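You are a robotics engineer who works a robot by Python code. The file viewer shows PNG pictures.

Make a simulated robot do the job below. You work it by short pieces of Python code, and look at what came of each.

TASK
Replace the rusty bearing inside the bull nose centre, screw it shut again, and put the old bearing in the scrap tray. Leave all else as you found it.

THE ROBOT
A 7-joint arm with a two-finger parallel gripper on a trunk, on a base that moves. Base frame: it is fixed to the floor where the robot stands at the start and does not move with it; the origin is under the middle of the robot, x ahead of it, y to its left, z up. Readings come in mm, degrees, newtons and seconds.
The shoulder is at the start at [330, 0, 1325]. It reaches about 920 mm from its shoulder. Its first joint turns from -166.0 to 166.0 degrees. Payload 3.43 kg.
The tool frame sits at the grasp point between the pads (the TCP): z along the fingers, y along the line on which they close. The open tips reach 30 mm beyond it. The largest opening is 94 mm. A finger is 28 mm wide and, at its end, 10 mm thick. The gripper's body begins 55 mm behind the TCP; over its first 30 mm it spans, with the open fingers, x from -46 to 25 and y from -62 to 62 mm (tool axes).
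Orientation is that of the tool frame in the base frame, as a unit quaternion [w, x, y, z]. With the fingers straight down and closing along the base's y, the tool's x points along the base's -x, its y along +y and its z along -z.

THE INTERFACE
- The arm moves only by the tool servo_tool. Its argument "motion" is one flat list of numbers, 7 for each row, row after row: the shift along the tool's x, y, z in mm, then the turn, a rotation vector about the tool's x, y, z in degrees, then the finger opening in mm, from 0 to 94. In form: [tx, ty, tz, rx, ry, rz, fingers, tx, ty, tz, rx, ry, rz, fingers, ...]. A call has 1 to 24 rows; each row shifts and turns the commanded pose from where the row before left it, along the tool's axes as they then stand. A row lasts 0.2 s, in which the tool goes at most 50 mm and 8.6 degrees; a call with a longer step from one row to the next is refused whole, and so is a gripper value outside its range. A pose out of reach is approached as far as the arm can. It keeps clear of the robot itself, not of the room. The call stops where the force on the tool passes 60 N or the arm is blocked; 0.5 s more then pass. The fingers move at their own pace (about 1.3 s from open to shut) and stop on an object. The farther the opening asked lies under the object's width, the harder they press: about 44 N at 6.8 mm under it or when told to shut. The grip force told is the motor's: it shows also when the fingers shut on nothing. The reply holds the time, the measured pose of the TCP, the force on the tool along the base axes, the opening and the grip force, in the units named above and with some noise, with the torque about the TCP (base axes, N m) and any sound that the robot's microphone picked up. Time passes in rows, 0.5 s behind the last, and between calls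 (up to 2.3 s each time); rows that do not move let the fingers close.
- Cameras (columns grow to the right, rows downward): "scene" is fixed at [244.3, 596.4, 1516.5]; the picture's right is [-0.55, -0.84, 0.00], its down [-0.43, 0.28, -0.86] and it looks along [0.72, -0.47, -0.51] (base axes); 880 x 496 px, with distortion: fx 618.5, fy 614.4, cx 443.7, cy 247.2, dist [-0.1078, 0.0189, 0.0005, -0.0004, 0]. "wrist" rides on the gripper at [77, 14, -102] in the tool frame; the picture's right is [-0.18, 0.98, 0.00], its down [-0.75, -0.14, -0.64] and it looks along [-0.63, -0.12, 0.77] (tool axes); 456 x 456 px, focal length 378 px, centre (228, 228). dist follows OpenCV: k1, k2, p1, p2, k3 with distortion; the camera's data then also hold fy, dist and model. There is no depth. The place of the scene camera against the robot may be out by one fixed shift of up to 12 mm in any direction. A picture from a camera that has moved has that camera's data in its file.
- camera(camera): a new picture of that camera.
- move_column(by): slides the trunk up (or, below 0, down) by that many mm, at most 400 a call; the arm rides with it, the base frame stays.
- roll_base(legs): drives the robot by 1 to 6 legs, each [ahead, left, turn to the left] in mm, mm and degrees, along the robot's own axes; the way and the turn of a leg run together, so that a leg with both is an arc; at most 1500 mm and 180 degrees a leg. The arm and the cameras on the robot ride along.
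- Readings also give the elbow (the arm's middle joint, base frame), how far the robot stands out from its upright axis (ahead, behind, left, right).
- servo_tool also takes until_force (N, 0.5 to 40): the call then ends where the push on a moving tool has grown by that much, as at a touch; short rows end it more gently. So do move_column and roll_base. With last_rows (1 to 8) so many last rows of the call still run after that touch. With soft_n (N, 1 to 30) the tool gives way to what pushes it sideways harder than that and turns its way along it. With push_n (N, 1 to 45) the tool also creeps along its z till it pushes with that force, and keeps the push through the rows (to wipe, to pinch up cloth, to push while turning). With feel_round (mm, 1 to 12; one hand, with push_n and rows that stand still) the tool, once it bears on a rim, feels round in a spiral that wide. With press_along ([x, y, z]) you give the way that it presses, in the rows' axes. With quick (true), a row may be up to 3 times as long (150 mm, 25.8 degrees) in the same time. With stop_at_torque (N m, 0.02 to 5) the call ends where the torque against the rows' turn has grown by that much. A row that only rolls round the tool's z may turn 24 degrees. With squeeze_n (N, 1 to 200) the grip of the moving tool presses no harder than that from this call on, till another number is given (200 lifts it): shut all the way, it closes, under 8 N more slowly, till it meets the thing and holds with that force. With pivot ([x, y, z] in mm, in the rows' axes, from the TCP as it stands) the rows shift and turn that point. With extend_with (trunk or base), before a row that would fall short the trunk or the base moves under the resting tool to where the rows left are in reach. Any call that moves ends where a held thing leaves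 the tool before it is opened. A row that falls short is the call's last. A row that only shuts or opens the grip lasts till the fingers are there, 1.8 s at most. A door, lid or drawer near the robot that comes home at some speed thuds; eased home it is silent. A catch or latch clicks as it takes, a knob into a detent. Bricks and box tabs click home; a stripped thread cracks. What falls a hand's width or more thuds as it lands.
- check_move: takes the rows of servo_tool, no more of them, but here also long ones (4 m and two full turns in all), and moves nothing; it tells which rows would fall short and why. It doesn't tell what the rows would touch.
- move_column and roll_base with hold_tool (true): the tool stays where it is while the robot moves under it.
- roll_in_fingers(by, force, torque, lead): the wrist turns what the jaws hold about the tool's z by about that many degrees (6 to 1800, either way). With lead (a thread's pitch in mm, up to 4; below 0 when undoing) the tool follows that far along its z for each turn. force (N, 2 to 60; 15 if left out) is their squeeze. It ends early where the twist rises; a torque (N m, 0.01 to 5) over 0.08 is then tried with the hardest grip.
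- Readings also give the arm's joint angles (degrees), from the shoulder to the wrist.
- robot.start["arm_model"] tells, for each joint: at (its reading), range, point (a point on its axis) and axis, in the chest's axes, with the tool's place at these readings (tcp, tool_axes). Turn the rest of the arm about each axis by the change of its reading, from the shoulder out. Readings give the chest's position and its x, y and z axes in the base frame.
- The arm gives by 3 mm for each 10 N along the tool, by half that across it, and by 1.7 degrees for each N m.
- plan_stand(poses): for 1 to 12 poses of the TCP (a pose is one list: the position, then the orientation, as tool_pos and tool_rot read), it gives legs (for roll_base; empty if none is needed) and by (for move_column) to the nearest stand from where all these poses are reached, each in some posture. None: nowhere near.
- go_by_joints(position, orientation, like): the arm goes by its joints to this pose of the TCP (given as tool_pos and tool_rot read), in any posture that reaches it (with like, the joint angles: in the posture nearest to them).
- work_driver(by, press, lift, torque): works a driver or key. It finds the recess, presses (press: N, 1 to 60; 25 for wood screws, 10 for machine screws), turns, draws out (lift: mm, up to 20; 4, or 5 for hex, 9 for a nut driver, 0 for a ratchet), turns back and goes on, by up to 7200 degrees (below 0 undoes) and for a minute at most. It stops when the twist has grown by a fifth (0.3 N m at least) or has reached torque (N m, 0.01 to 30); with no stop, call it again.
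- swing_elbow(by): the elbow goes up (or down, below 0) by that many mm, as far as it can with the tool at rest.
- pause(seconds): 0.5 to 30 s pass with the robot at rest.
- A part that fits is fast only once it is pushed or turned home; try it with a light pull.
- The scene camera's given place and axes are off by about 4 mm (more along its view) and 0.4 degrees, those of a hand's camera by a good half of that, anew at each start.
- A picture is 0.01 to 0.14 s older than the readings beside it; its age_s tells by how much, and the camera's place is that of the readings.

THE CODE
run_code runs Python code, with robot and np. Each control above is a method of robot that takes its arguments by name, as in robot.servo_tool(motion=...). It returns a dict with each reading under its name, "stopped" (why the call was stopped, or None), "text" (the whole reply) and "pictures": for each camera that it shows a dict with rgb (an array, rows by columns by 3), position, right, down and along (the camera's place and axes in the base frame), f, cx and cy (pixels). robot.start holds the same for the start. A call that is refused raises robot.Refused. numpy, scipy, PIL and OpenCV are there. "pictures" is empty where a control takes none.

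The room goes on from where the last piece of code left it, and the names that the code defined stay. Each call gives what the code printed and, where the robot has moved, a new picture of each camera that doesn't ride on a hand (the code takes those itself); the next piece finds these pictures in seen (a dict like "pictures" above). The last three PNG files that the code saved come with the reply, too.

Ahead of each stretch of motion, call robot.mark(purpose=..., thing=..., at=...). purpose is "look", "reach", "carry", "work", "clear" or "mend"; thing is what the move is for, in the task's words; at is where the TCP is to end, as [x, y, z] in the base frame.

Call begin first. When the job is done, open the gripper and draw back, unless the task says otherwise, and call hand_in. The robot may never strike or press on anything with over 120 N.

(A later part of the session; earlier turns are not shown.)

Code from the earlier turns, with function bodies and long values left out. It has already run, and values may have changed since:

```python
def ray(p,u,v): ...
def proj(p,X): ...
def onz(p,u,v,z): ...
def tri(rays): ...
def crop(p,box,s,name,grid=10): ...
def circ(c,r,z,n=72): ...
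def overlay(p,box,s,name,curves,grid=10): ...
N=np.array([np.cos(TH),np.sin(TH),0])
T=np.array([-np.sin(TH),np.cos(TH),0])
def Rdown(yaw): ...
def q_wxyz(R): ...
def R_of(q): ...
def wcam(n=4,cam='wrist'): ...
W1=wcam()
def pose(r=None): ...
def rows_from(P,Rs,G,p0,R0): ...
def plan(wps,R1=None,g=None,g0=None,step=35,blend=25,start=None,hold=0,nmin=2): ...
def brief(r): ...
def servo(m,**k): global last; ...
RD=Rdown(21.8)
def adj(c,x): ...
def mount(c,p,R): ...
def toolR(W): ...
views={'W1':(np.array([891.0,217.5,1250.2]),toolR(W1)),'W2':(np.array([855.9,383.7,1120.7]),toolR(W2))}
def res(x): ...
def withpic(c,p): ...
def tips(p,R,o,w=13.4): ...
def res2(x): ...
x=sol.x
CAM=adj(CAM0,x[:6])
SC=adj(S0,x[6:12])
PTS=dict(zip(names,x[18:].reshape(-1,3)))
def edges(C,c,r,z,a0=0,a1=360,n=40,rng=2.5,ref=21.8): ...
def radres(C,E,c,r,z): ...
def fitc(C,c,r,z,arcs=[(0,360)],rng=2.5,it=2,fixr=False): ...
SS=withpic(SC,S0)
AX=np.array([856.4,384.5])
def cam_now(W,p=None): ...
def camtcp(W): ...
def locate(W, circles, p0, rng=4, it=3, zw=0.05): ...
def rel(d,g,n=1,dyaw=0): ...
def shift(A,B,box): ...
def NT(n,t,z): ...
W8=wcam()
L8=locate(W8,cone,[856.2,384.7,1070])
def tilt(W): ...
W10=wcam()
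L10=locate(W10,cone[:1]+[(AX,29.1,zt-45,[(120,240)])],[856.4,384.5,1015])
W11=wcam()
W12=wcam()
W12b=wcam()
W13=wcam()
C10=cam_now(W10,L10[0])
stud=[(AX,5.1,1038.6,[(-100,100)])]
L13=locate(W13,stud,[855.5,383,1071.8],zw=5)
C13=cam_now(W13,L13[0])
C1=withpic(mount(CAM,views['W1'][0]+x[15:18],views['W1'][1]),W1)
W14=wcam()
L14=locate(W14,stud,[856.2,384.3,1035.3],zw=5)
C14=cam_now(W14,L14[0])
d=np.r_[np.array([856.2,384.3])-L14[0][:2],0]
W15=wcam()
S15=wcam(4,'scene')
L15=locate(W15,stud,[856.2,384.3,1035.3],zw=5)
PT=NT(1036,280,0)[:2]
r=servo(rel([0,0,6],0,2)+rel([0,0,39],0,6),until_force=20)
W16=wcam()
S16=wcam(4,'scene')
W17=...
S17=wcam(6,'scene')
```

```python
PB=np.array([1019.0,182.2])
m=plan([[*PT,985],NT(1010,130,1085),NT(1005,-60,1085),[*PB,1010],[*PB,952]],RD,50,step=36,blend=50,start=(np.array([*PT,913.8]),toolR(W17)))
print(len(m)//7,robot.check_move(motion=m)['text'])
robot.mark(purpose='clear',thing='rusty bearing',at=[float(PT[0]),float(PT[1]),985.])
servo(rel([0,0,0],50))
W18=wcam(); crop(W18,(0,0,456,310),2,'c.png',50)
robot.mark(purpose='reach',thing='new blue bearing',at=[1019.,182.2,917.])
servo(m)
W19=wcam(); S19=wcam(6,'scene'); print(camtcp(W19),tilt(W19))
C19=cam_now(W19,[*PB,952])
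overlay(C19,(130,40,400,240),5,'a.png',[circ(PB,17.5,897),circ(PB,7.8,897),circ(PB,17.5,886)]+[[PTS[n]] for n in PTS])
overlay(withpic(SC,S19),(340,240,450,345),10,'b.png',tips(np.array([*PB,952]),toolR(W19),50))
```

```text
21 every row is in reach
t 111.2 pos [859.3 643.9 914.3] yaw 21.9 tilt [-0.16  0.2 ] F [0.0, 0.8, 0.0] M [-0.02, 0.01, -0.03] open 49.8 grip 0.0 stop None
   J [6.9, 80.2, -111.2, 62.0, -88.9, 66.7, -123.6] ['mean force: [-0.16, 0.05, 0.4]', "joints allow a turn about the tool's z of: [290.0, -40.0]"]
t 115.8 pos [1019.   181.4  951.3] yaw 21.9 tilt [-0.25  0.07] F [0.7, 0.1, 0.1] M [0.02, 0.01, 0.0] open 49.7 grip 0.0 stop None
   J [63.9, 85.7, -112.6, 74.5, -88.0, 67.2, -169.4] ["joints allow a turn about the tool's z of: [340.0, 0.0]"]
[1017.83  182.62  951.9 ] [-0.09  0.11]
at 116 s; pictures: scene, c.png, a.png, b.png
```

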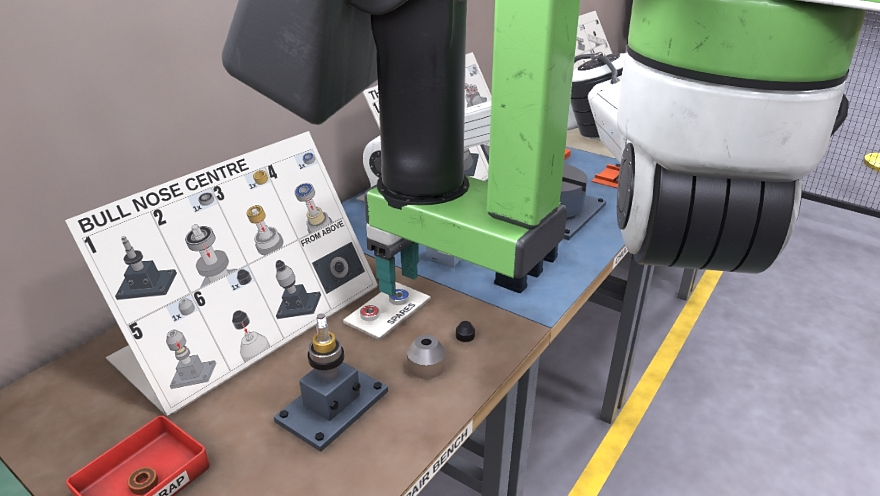

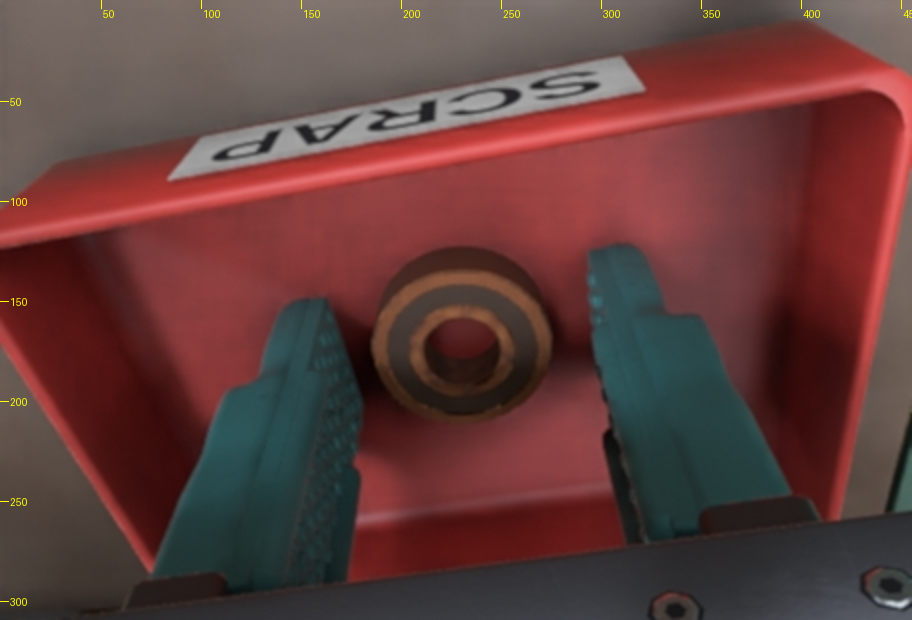

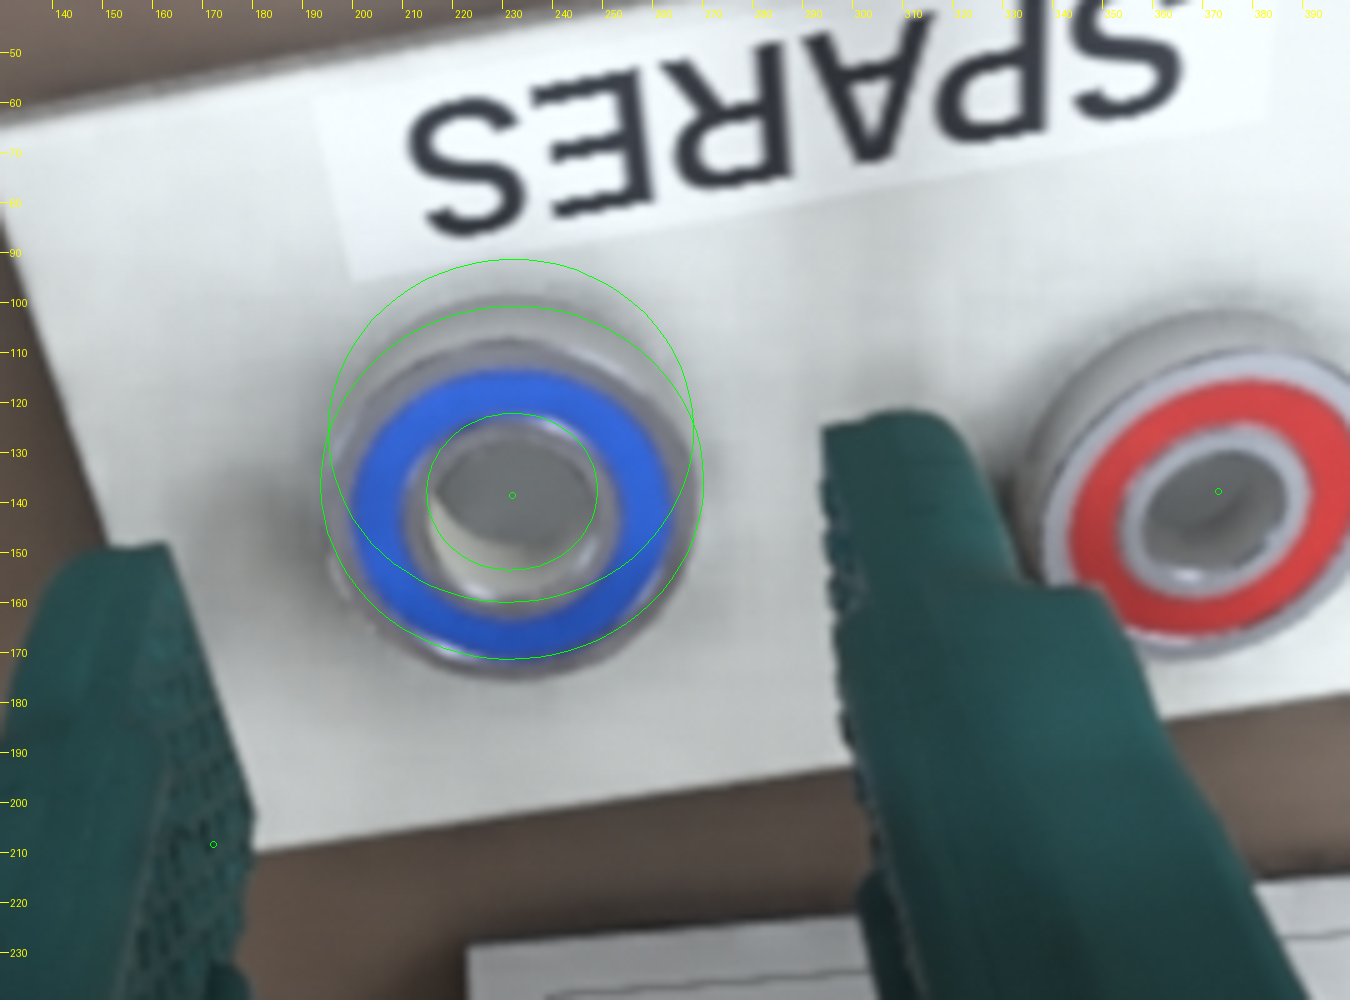

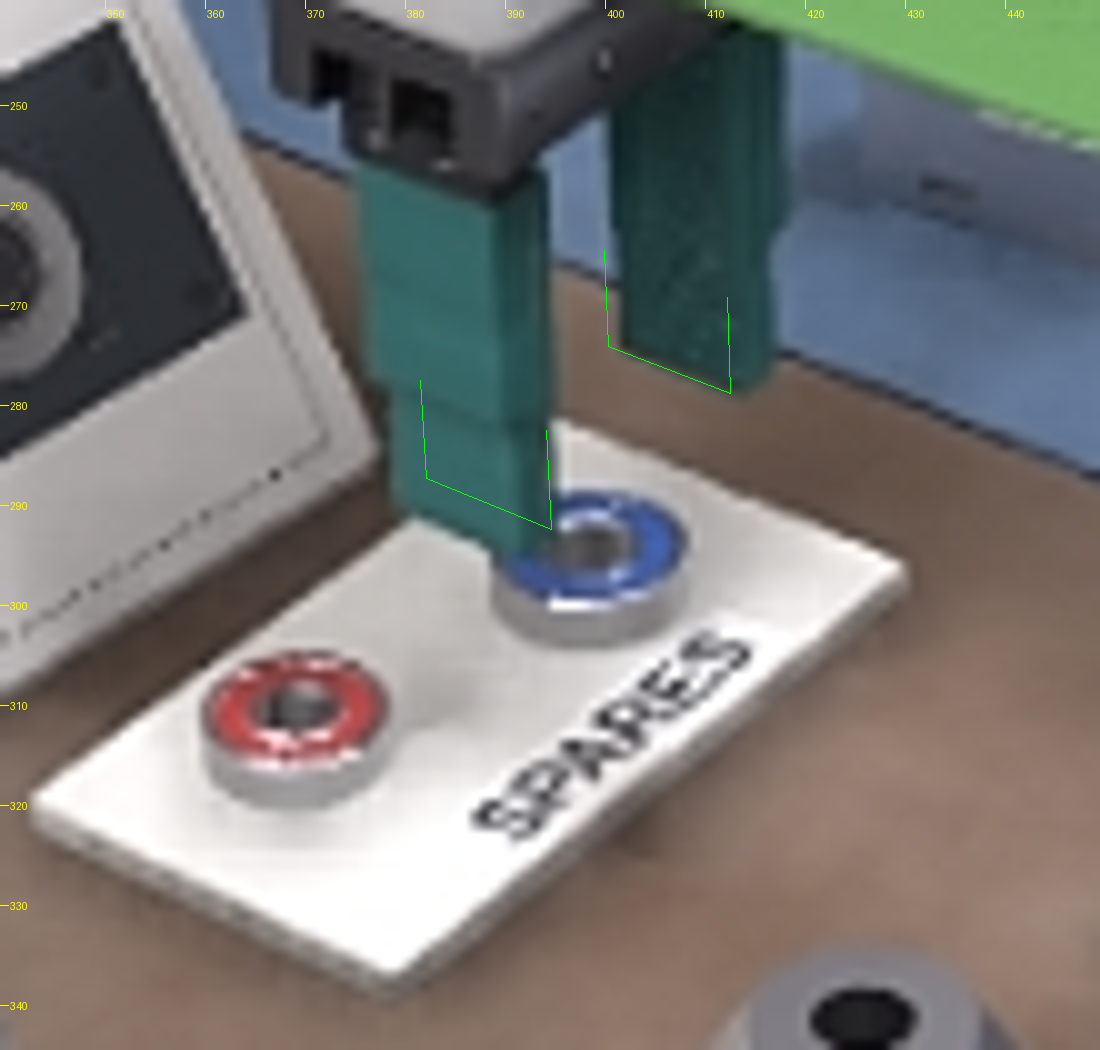

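```python
def Chand(W): return withpic(mount(CAM,np.zeros(3),RD),W)   # hand frame, drawn at heading 21.8
for W in (W16,W18):
    for r_ in (14.8,10.2,7.8,17.4): print(r_,fitc(Chand(W),[-0.8,-0.3],r_,-21,[(-60,60),(110,250)],2))
for z in (893,895,897):
    c=onz(C19,232,143.5,z); print(z,fitc(C19,c,14.7,z,rng=2),fitc(C19,c,10.2,z,rng=2))
print(tri([ray(C19,232,143.5),ray(SC,398.4-0.8,294.0-.4)]))
```

```text
14.8 (array([-0.97, -0.49]), np.float64(14.712970260406498), 0.0791289705393119, 52)
10.2 (array([-1.18, -0.59]), np.float64(10.218118744855502), 0.1040426323524759, 52)
7.8 (array([-1.15, -0.48]), np.float64(7.419440059354957), 0.07361673736911367, 48)
17.4 (array([-1.29, -0.46]), np.float64(17.33709795792454), 0.07375201834594947, 49)
14.8 (array([-0.72, -1.07]), np.float64(14.732867190085464), 0.11446628924451474, 52)
10.2 (array([-0.85, -1.15]), np.float64(10.213715190284757), 0.11632396920324695, 52)
7.8 (array([-1.09, -1.14]), np.float64(7.589179290527267), 0.07348106180747394, 52)
17.4 (array([-0.94, -1.21]), np.float64(17.334964297445225), 0.06474069262447202, 52)
893 (array([1023.73,  183.13]), np.float64(15.057894376207196), 0.05096113680215808, 72) (array([1023.63,  183.1 ]), np.float64(10.56093986841686), 0.09492436858799636, 68)
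895 (array([1022.73,  182.9 ]), np.float64(14.872851466222496), 0.051053727986090536, 72) (array([1022.63,  182.87]), np.float64(10.430463156312161), 0.09136472247981864, 68)
897 (array([1021.71,  182.67]), np.float64(14.68692280605315), 0.04530345933786961, 72) (array([1021.62,  182.64]), np.float64(10.30007085218877), 0.09302560772607471, 68)
(array([1020.38,  182.44,  899.16]), [np.float64(0.10289671109418465), np.float64(0.1028967110943909)])
at 116 s; pictures: none, as the robot has not moved
```

```python
PB2=np.array([1021.8,182.7])
servo(plan([[*PB2,935],[*PB2,918.6]],Rdown(16),50,step=12,start=(np.array([*PB,952]),toolR(W19))),until_force=5)
W20=wcam(); print(camtcp(W20),tilt(W20))
for z in (-20,-22,-24): print(z,fitc(Chand(W20),onz(Chand(W20),232,175,z),14.7,z,rng=3.5,it=3))
overlay(Chand(W20),(130,70,340,260),6,'a.png',[circ([0,0],14.72,-21.6)])
```

```text
t 117.8 pos [1021.3  182.9  917.9] yaw 15.6 tilt [ 0.02 -0.11] F [0.7, 1.0, 0.8] M [0.04, 0.01, 0.0] open 49.9 grip 0.1 stop None
   J [62.3, 82.6, -114.0, 70.7, -89.3, 64.9, -164.2] ["joints allow a turn about the tool's z of: [340.0, 0.0]"]
[1020.61  182.82  919.04] [ 0.04 -0.12]
-20 (array([-1.86, -1.16]), np.float64(14.506401168416987), 0.11261799478065537, 69)
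-22 (array([-0.64, -0.9 ]), np.float64(14.74118542846174), 0.1134546197656352, 69)
-24 (array([ 0.58, -0.63]), np.float64(14.973416666593062), 0.11452153897367712, 69)
at 118 s; pictures: scene, a.png
```

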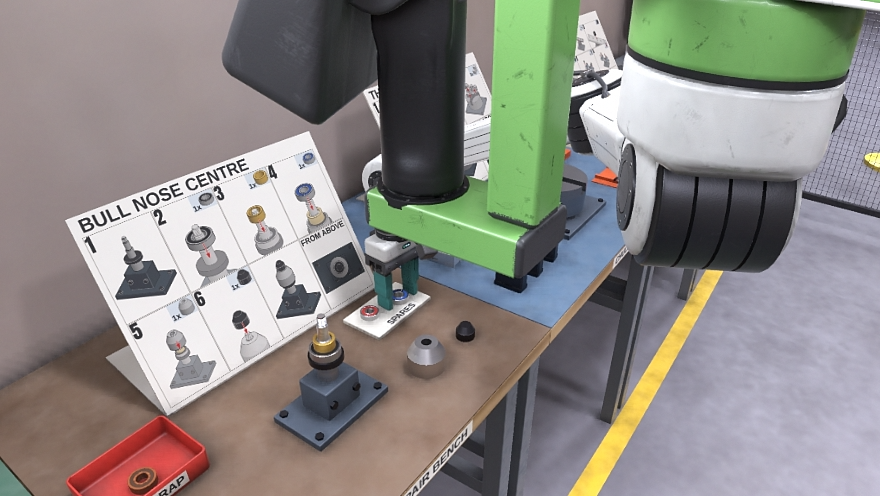

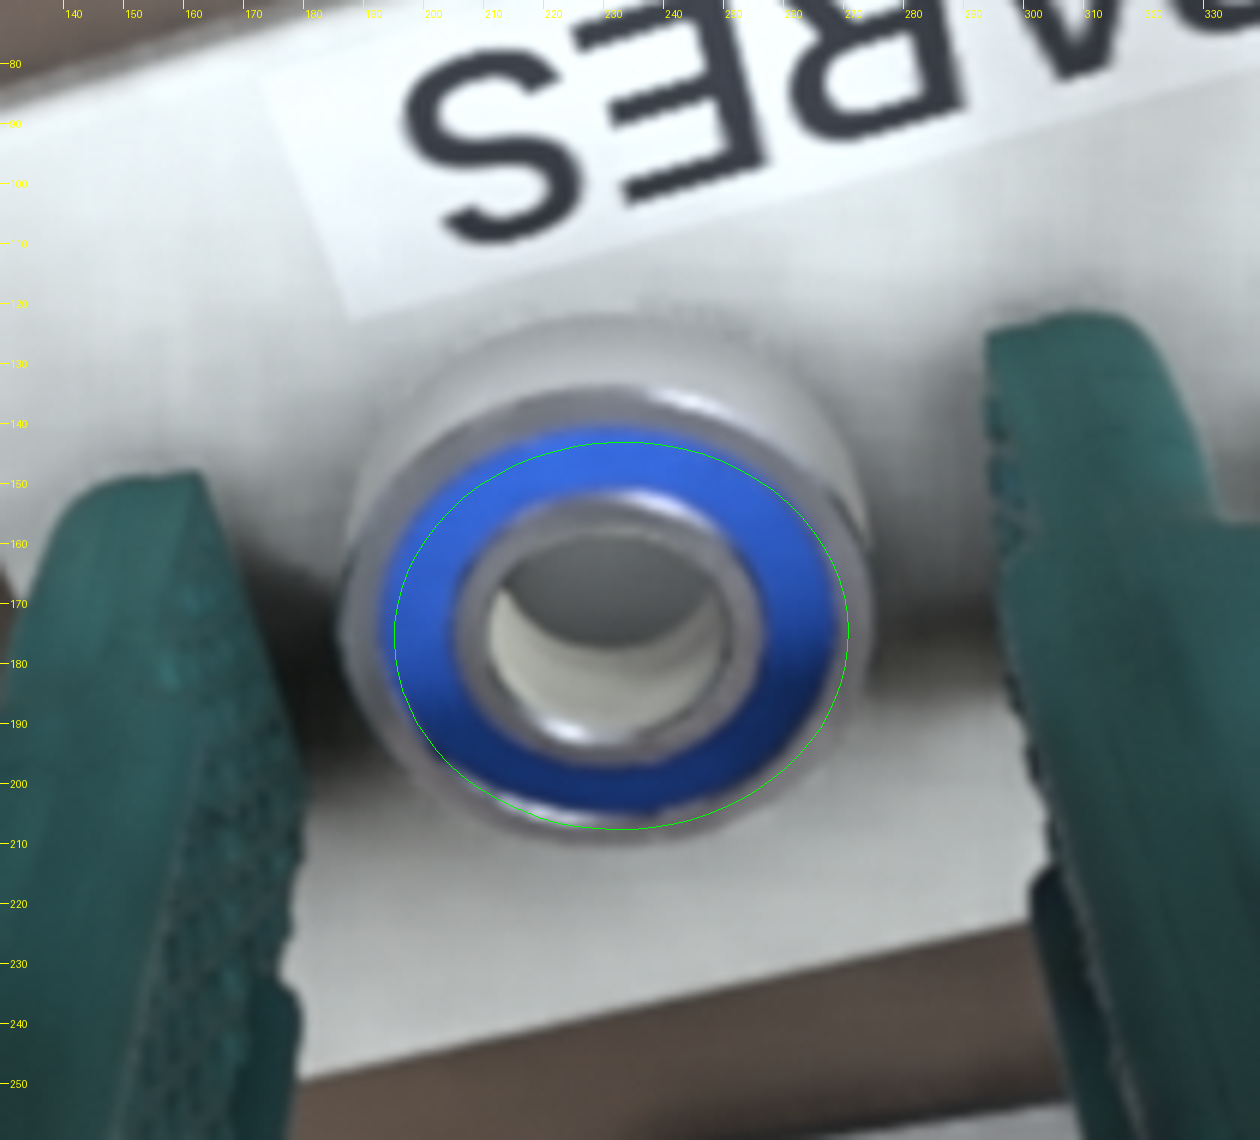

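```python
servo(rel([-0.2,-0.5,-0.3],0),squeeze_n=30)
W21=wcam()
robot.mark(purpose='carry',thing='new blue bearing',at=[856.4,384.5,1035.5])
servo(plan([[*PB2,985],NT(960,-50,1095),[*AX,1095],[*AX,1078]],RD,0,step=32,blend=40,start=(np.array([1020.9,182.2,918.2]),toolR(W21))))
W22=wcam(); print(camtcp(W22),tilt(W22))
for z in (-21,-22): print(z,fitc(Chand(W22),[-.5,-.3],14.7,z,rng=3,it=3),fitc(Chand(W22),[-.5,-.3],10.25,z,rng=2,it=3))
base=[(AX,18.15,989,[(85,275)]),(AX,14.4,1003.5,[(100,260)])]
print(locate(W16,base,[856.6,384.3,1080.3],zw=5,rng=2.5))
L22=locate(W22,base,[*AX,1078],zw=5,rng=2.5); print(L22)
overlay(cam_now(W22,L22[0]),(130,40,340,240),6,'a.png',[circ(c,r_,z) for c,r_,z,_ in base]+[circ(AX,5.1,1038.4)])
```

```text
t 118.9 pos [1021.1  182.4  917.9] yaw 15.7 tilt [-0.02  0.11] F [-1.5, -0.5, 0.3] M [0.04, 0.01, 0.0] open 33.7 grip 28.3 stop None
   J [62.4, 82.6, -114.0, 70.6, -89.2, 65.0, -164.4] ["joints allow a turn about the tool's z of: [340.0, 0.0]"]
t 122.1 pos [ 855.7  383.7 1076.6] yaw 21.9 tilt [ 0.04 -0.22] F [-0.1, 0.1, -0.4] M [0.02, -0.04, -0.02] open 33.6 grip 28.1 stop None
   J [50.6, 99.7, -105.1, 109.8, -85.9, 72.8, -123.1] ["joints allow a turn about the tool's z of: [300.0, -40.0]"]
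[ 854.59  385.8  1076.25] [ 0.22 -0.18]
-21 (array([-1.17, -0.42]), np.float64(14.534331949044933), 0.07126215742142783, 72) (array([-1.15, -0.44]), np.float64(10.256894104251353), 0.17656972945890814, 72)
-22 (array([-0.55, -0.29]), np.float64(14.650020362499136), 0.07401026618816609, 72) (array([-0.56, -0.3 ]), np.float64(10.328883297915466), 0.18316672158358038, 68)
(array([ 857.46,  383.4 , 1080.3 ]), [-0.05, 0.24], 0.09394357372660167)
(array([ 856.57,  383.59, 1078.  ]), [0.05, -0.1], 0.21384789394095893)
at 122 s; pictures: scene, a.png
```

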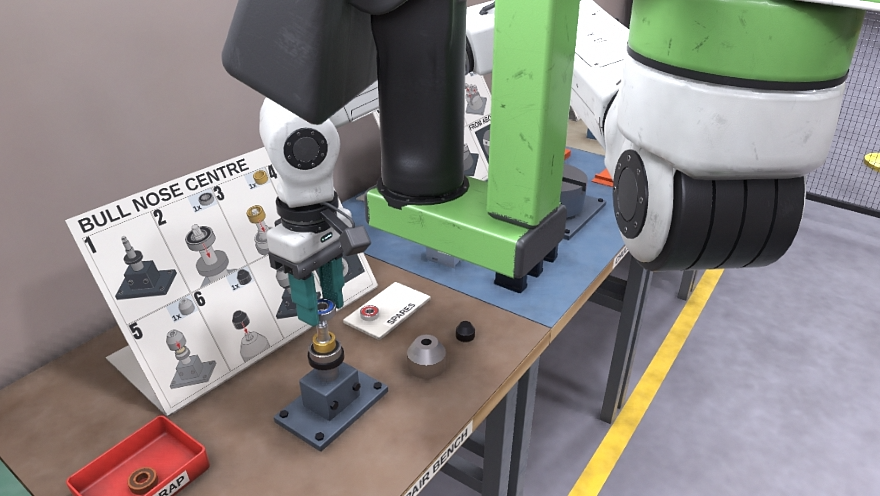

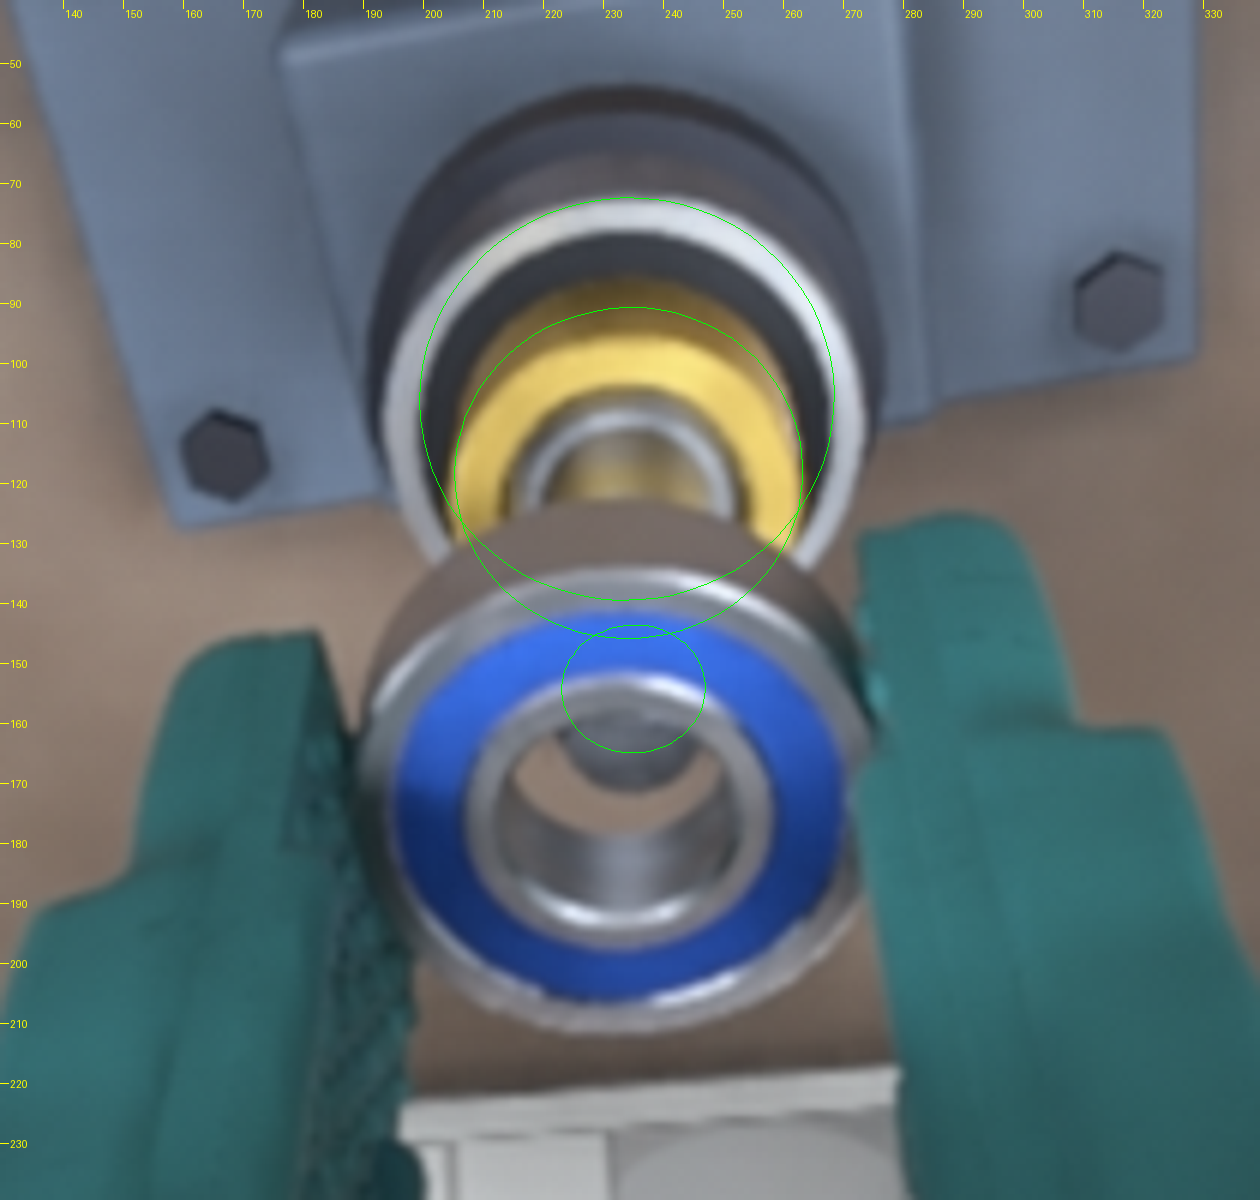

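```python
S22=wcam(6,'scene')
def Jscene(P):
    P=np.array(P,float); return np.stack([(proj(SC,P+e)-proj(SC,P))[0] for e in np.eye(3)],1)
print(shift(S16,S22,(296,290,345,322)),shift(S16,S22,(280,245,335,280)),shift(S15,S16,(296,290,300,294))[:0]); print(Jscene([*AX,1060]))
base=[(AX,18.15,989,[(85,275)]),(AX,14.6,1003.5,[(100,260)]),(AX,5.05,1038.4,[(-50,50)])]
for z in (1075.5,1076.5,1077.5):
    L22=locate(W22,base,[854.5,382.9,z],zw=5,rng=2.5); print(L22)
L22=locate(W22,base,[854.5,382.9,1076.5],zw=.1,rng=2.5); print(L22)
print(locate(W16,base[:2]+[(AX,5.05,1038.4,[(-15,15)])],[857.4,383.5,1080.3],zw=.1,rng=2),tilt(W16))
for W,p0_ in ((W13,L13[0]),(W14,L14[0]),(W15,L15[0])): print(locate(W,[(AX,18.15,989,[(100,240)]),(AX,5.05,1038.4,[(-100,100)])],p0_,zw=.1,rng=2.5),tilt(W))
overlay(cam_now(W22,L22[0]),(130,40,340,240),6,'a.png',[circ(c,r_,z) for c,r_,z,_ in base])
```

```text
[0.78 0.4  0.95 3.42] [1.27 4.48 1.   0.28] []
[[-0.32 -0.73 -0.08]
 [-0.39  0.25 -0.64]]
(array([ 854.78,  383.41, 1075.49]), [-0.05, 0.21, 0.1], 0.09785623561530965)
(array([ 854.56,  383.36, 1076.13]), [-0.0, 0.19, 0.26], 0.10187501283466815)
(array([ 854.56,  383.36, 1076.13]), [-0.0, 0.21, 0.26], 0.10452305123014938)
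(array([ 854.95,  383.45, 1075.06]), [-0.05, 0.19, 0.05], 0.09359747386213613)
(array([ 857.61,  383.46, 1079.56]), [-0.0, 0.09, 0.05], 0.05328910095714434) [0.03 0.12]
(array([ 855.51,  382.88, 1070.54]), [0.0, -0.0], 0.06580447292756908) [ 0.06 -0.03]
(array([ 857.38,  385.51, 1033.04]), [0.01, -0.03], 0.049317780437942105) [0.03 0.13]
(array([ 858.21,  384.73, 1033.2 ]), [-0.0, -0.03], 0.0453738900091718) [-0.01  0.01]
at 122 s; pictures: a.png
```

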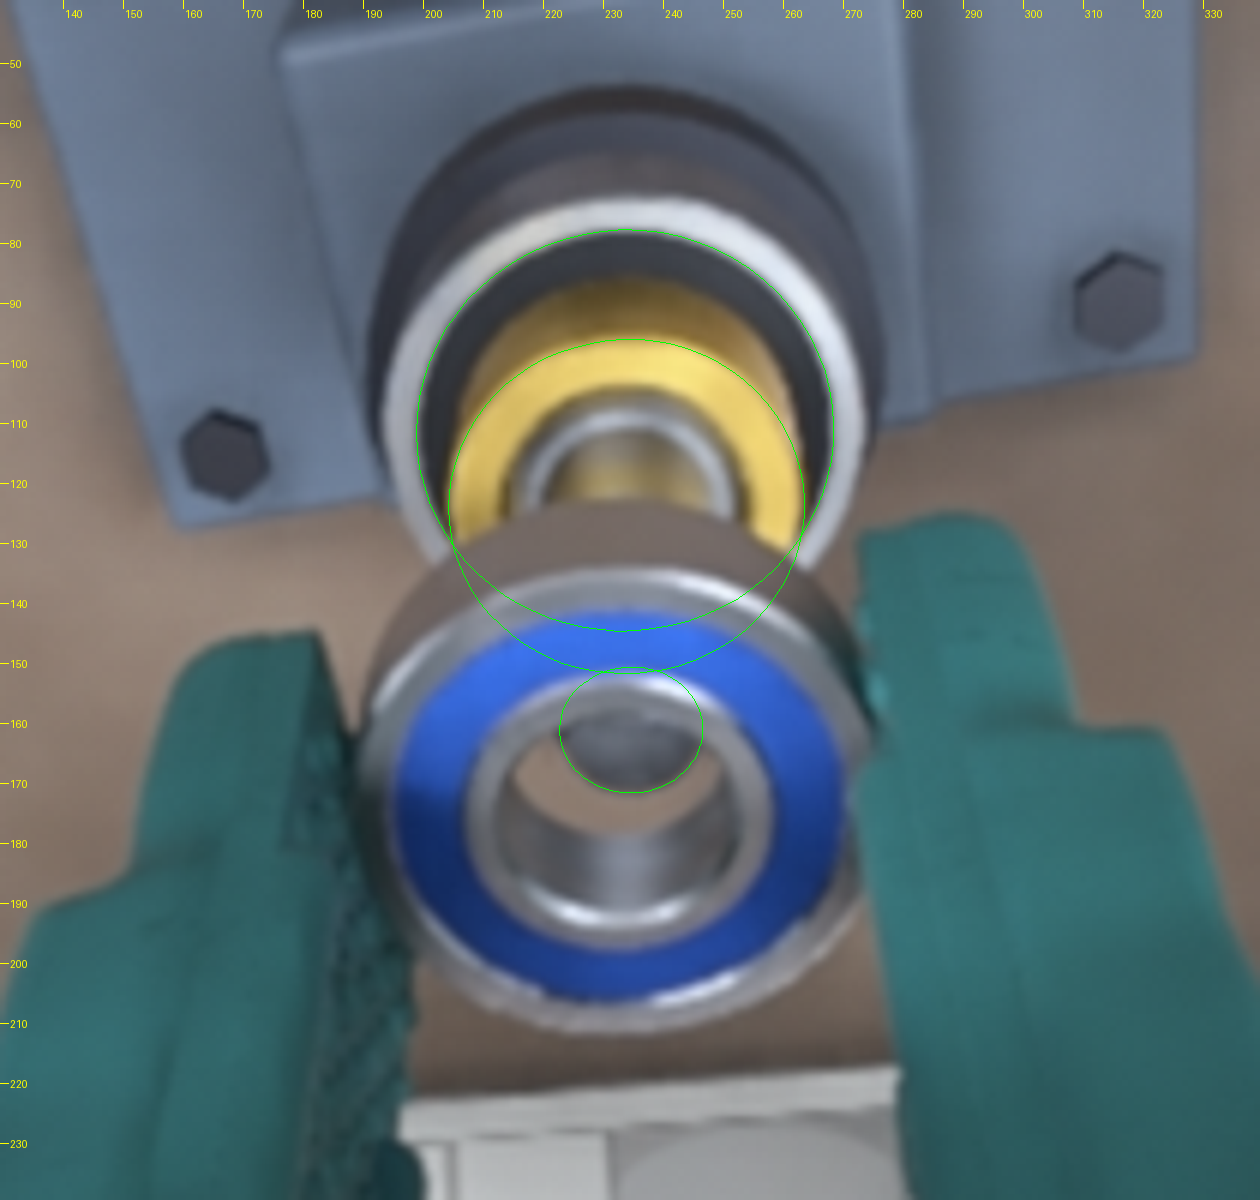

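```python
servo(rel([2.6,1.3,-3],0,1)+rel([0,0,-12],0,3),until_force=4)
W23=wcam(); print(camtcp(W23),tilt(W23))
H=Chand(W23)
print(fitc(H,[-.5,-.3],14.65,-21.5,rng=3,it=3),fitc(H,[-.5,-.3],10.3,-21.5,rng=2,it=3))
L23=locate(W23,[(AX,18.15,989,[(100,260)]),(AX,5.05,1038.4,[(-100,100)])],[857.5,384.7,1060],zw=.1,rng=2.5); print(L23)
overlay(cam_now(W23,L23[0]),(160,50,310,230),7,'a.png',[circ(c,r_,z) for c,r_,z,_ in base])
crop(W23,(190,135,280,215),13,'b.png')
```

```text
t 123.4 pos [ 859.3  386.4 1062.5] yaw 21.9 tilt [ 0.02 -0.11] F [-0.1, -0.3, -0.5] M [0.0, -0.02, 0.03] open 33.6 grip 28.4 stop None
   J [49.8, 98.4, -106.5, 108.6, -87.3, 72.0, -123.2] ["joints allow a turn about the tool's z of: [300.0, -40.0]"]
[ 858.67  385.97 1061.64] [ 0.08 -0.22]
(array([-0.87, -0.37]), np.float64(14.576914771937664), 0.08058147152427608, 72) (array([-0.81, -0.33]), np.float64(10.307552854526248), 0.1983960363030448, 72)
(array([ 858.9 ,  385.73, 1058.76]), [-0.0, -0.02], 0.04446849660995067)
at 123 s; pictures: scene, a.png, b.png
```

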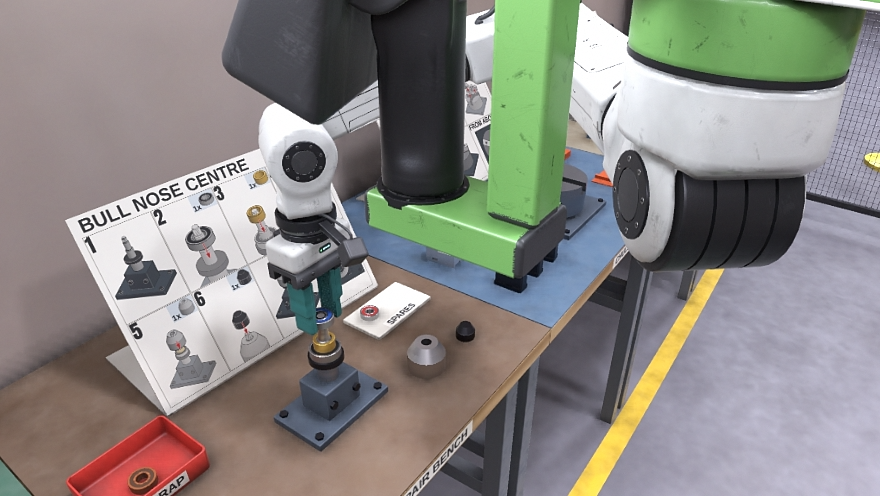

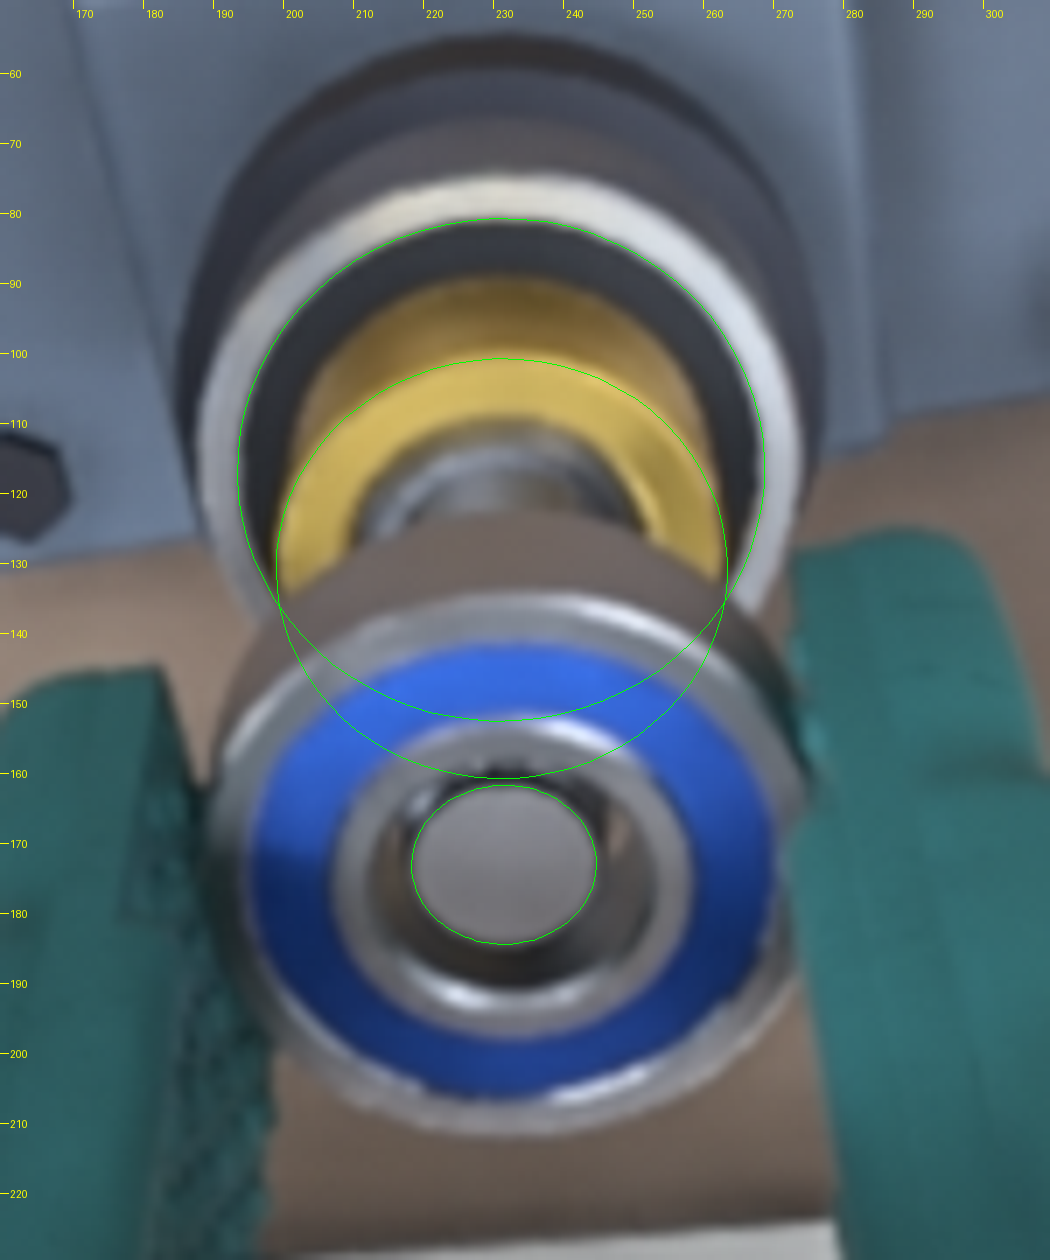

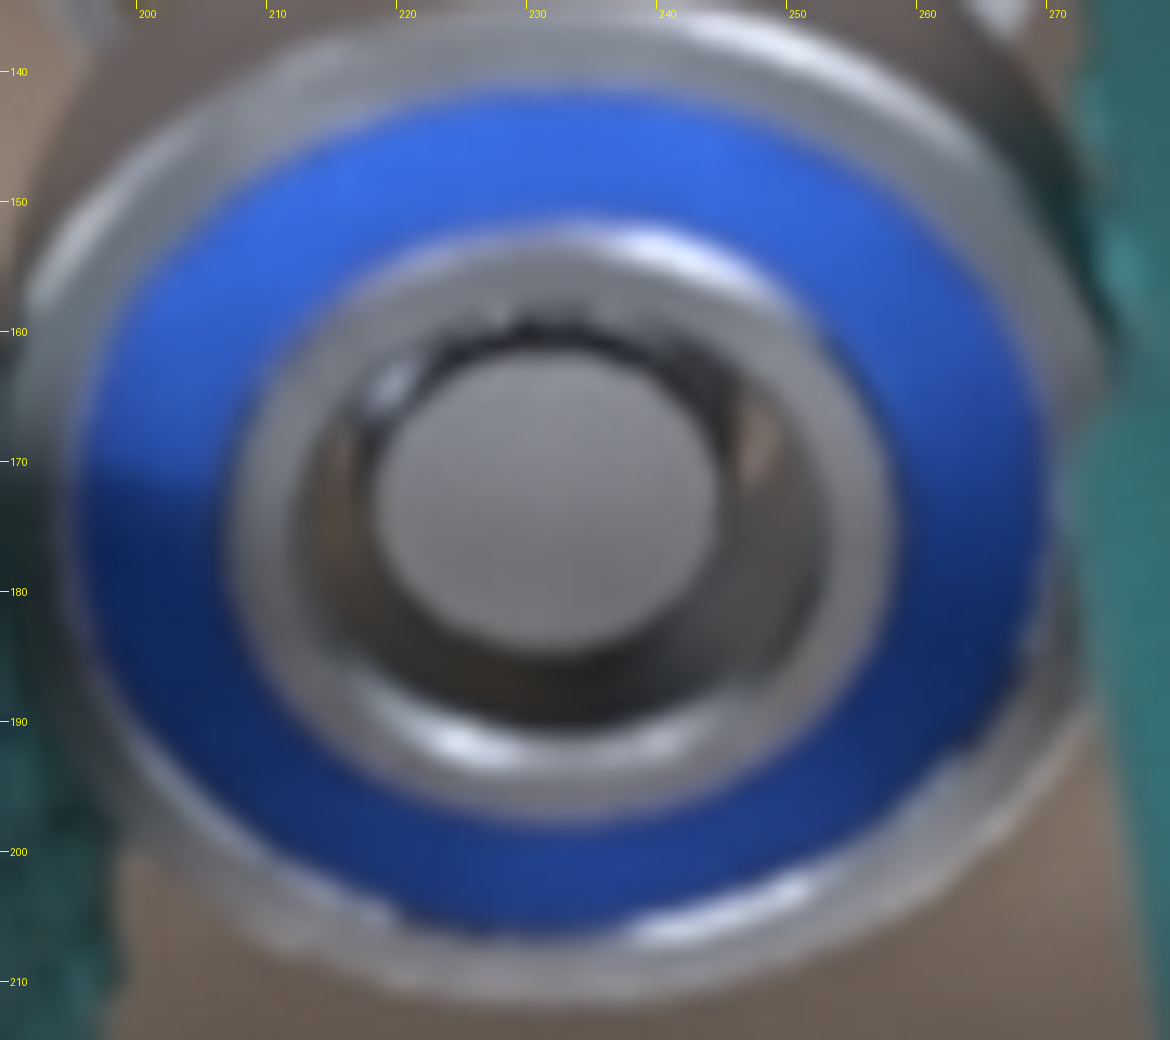

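```python
servo(rel([-0.8,-0.7,-0.5],0,1)+rel([0,0,-6],0,3)+rel([0,0,-16],0,4)+rel([0,0,-7],0,4),until_force=5)
W24=wcam(); S24=wcam(6,'scene'); print(camtcp(W24),tilt(W24))
H=Chand(W24)
print(fitc(H,[-.5,-.3],14.65,-21.5,[(40,300)],rng=3,it=3))
L24=locate(W24,[(AX,18.15,989,[(100,240)]),(AX,5.05,1038.4,[(-100,100)])],[858.2,385,(camtcp(W24)[2]+pose()[0][2])/2-3],zw=.1,rng=3); print(L24)
crop(W24,(130,70,340,260),6,'a.png'); crop(S24,(280,290,370,380),10,'b.png')
```

```text
t 126.4 pos [ 858.3  385.  1035.8] yaw 21.9 tilt [ 0.02 -0.11] F [-0.3, 0.2, 1.7] M [-0.03, -0.01, -0.01] open 33.6 grip 28.1 stop stopped in row 12: the force on the tool changed by as much as was asked; the commanded pose now lies on the row's line, as far along as the tool got
   J [49.3, 96.2, -108.8, 107.9, -89.9, 70.4, -122.7] ["joints allow a turn about the tool's z of: [290.0, -40.0]", "stopped in row 12: the force on the tool changed by as much as was asked; the commanded pose now lies on the row's line, as far along as the tool got"]
[ 856.59  386.11 1036.48] [ 0.16 -0.14]
(array([-0.91, -0.31]), np.float64(14.518896643437019), 0.07228423733184819, 52)
(array([ 857.72,  384.77, 1033.37]), [-0.0, -0.0], 0.04208080706924866)
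at 126 s; pictures: scene, a.png, b.png
```

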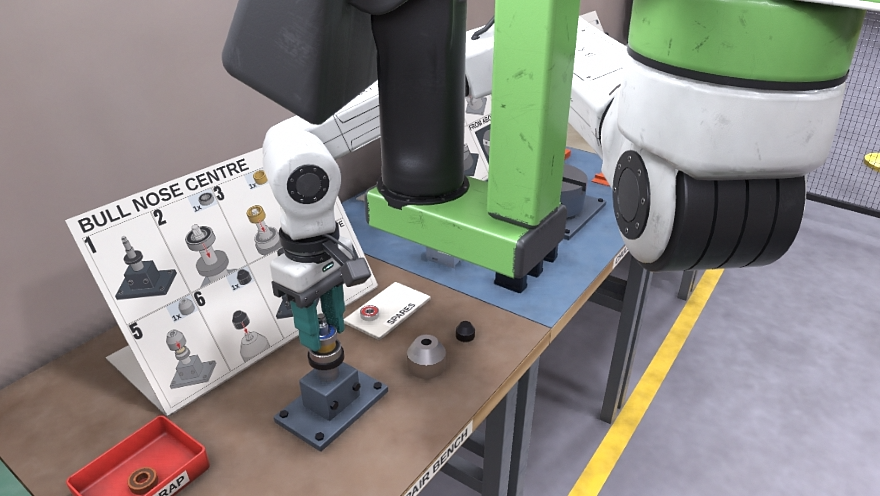

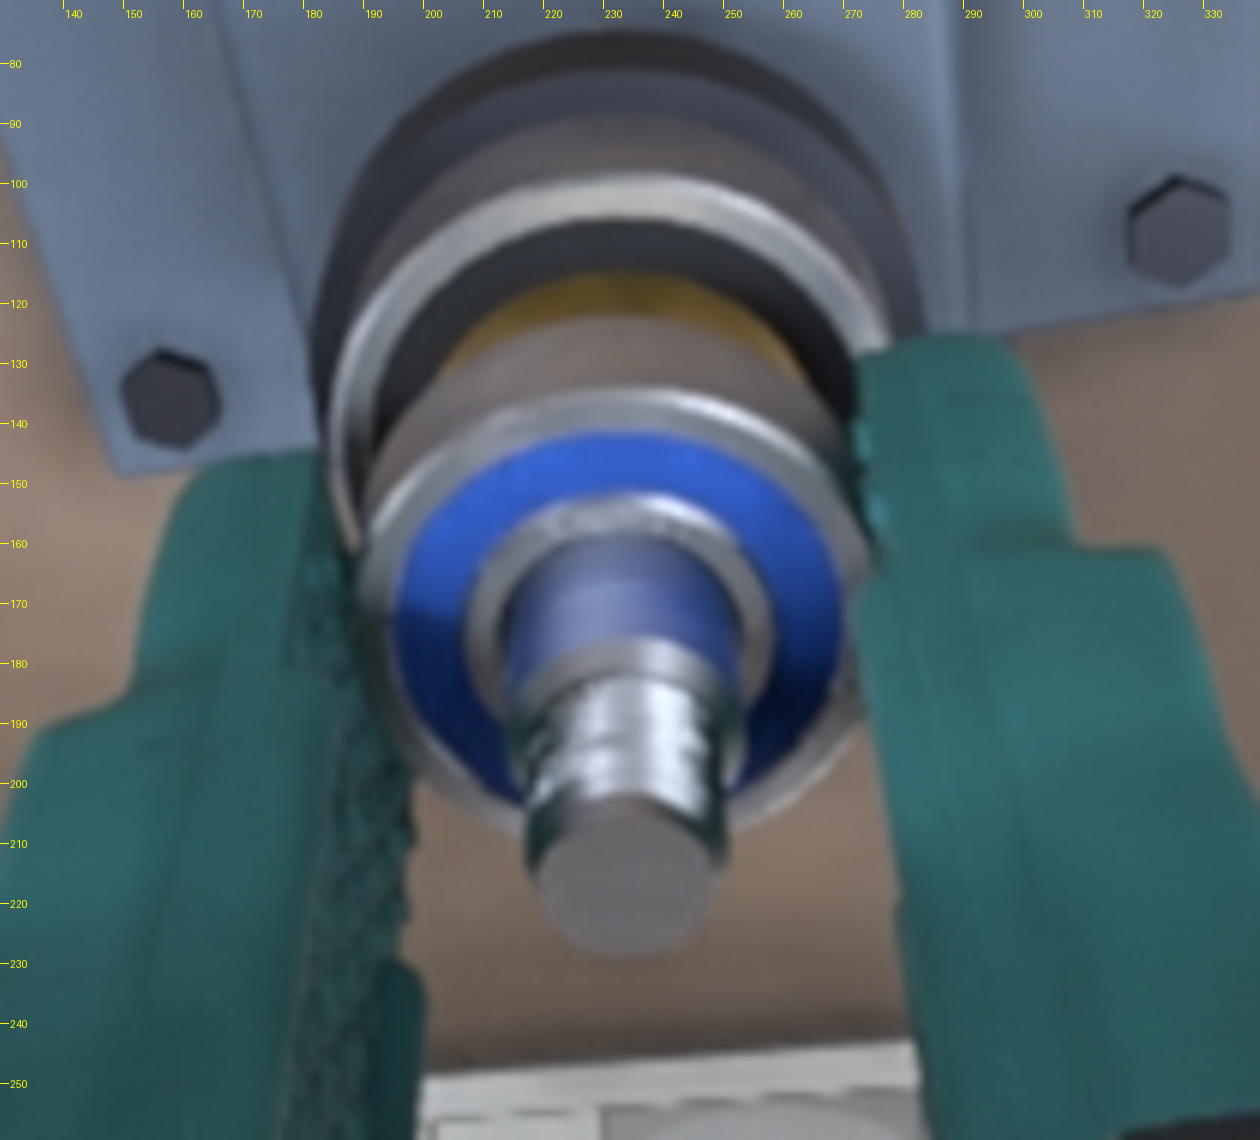

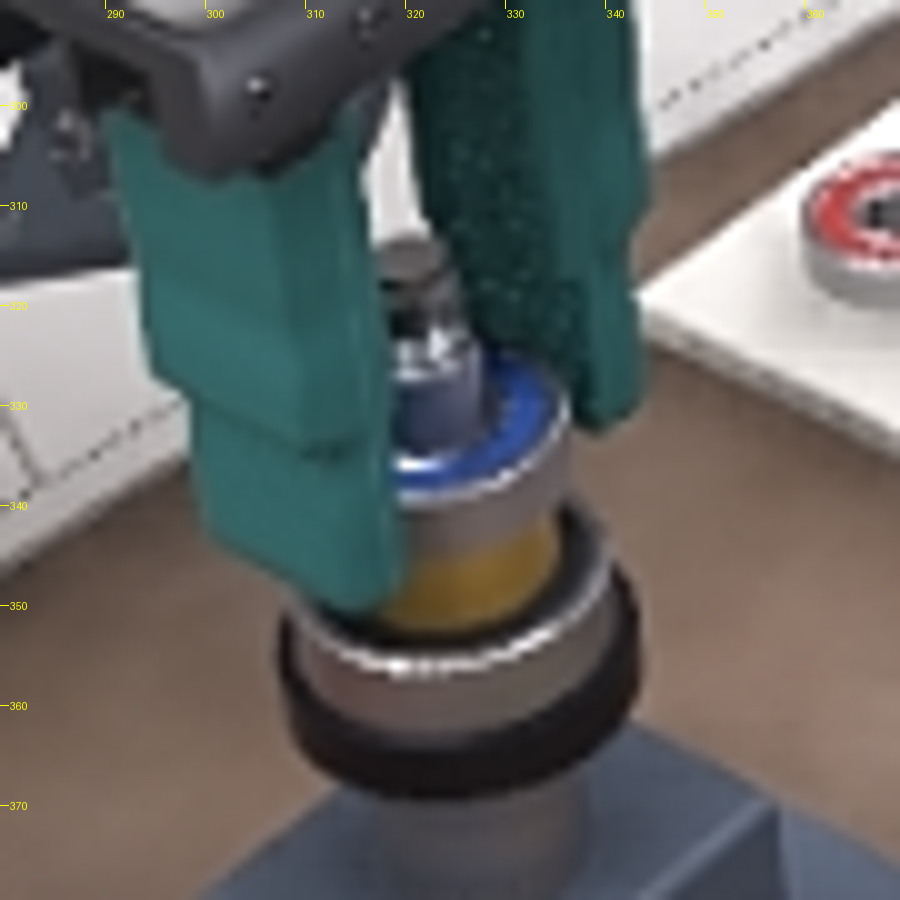

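```python
robot.mark(purpose='clear',thing='new blue bearing',at=[857.5,385.,1090.])
servo(rel([0,0,0],50))
robot.mark(purpose='reach',thing='cone of the bull nose centre',at=[856.,229.3,914.3])
servo(plan([[857.5,385,1098],NT(890,-80,1090),[855.7,228.8,1010],[855.7,228.8,950]],RD,76,step=32,blend=28,start=(np.array([857.5,385,1036]),toolR(W24))))
W25=wcam(); S25=wcam(6,'scene'); print(camtcp(W25),tilt(W25))
def conecs(c,z): return [(c,17.5,z,[(0,360)]),(c,7.75,z,[(0,360)]),(c,29.15,z-19,[(120,240)])]
for W in (W11,W12,W12b): print('ref',fitc(Chand(W),[0,0],7.75,11.3),fitc(Chand(W),[0,0],17.5,11.3))
H=Chand(W25); 
crop(W25,(130,60,340,260),5,'a.png'); crop(S25,(290,305,355,380),12,'b.png')
for z in (-23,-24.5,-26):
    c,r_,_,_=fitc(H,[0,0],7.75,z,rng=6,it=3); print(z,c,r_,fitc(H,c,17.5,z))
```

```text
t 127.1 pos [ 858.3  384.6 1036.7] yaw 21.9 tilt [ 0.02 -0.11] F [-0.6, 0.0, 0.2] M [-0.03, -0.01, -0.03] open 49.7 grip 0.2 stop None
   J [49.5, 96.1, -108.9, 107.9, -90.0, 70.3, -122.9] ['mean force: [-0.58, 0.83, 0.43]', "joints allow a turn about the tool's z of: [290.0, -40.0]"]
t 130.1 pos [855.8 227.4 949.5] yaw 21.9 tilt [ 0.02 -0.11] F [0.5, 0.6, -0.3] M [0.0, -0.01, -0.04] open 75.8 grip 0.2 stop None
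   J [71.0, 90.2, -118.3, 110.0, -100.4, 63.6, -138.9] ["joints allow a turn about the tool's z of: [340.0, -30.0]"]
[855.75 228.29 951.39] [ 0.12 -0.27]
ref (array([-0.21, -0.02]), np.float64(7.838305029611696), 0.032372899961454316, 68) (array([-0.18, -0.06]), np.float64(17.325188953396363), 0.08301248549798501, 71)
ref (array([-0.22, -0.03]), np.float64(7.685693814797296), 0.031959441626024265, 72) (array([-0.13, -0.  ]), np.float64(17.369131871822315), 0.035971313138499994, 72)
ref (array([-0.21,  0.07]), np.float64(7.714391757099524), 0.03054158907740767, 72) (array([-0.13,  0.08]), np.float64(17.409658608119894), 0.04738940378309664, 72)
-23 [0.22 0.33] 7.6120969506407254 (array([0.23, 0.35]), np.float64(17.361442953837756), 0.038127584018074145, 72)
-24.5 [1.14 0.54] 7.70256488490856 (array([1.15, 0.57]), np.float64(17.565858452069207), 0.036668426621460526, 72)
-26 [2.06 0.75] 7.792313031272286 (array([2.08, 0.78]), np.float64(17.77365721105276), 0.04038660114102299, 72)
at 130 s; pictures: scene, a.png, b.png
```

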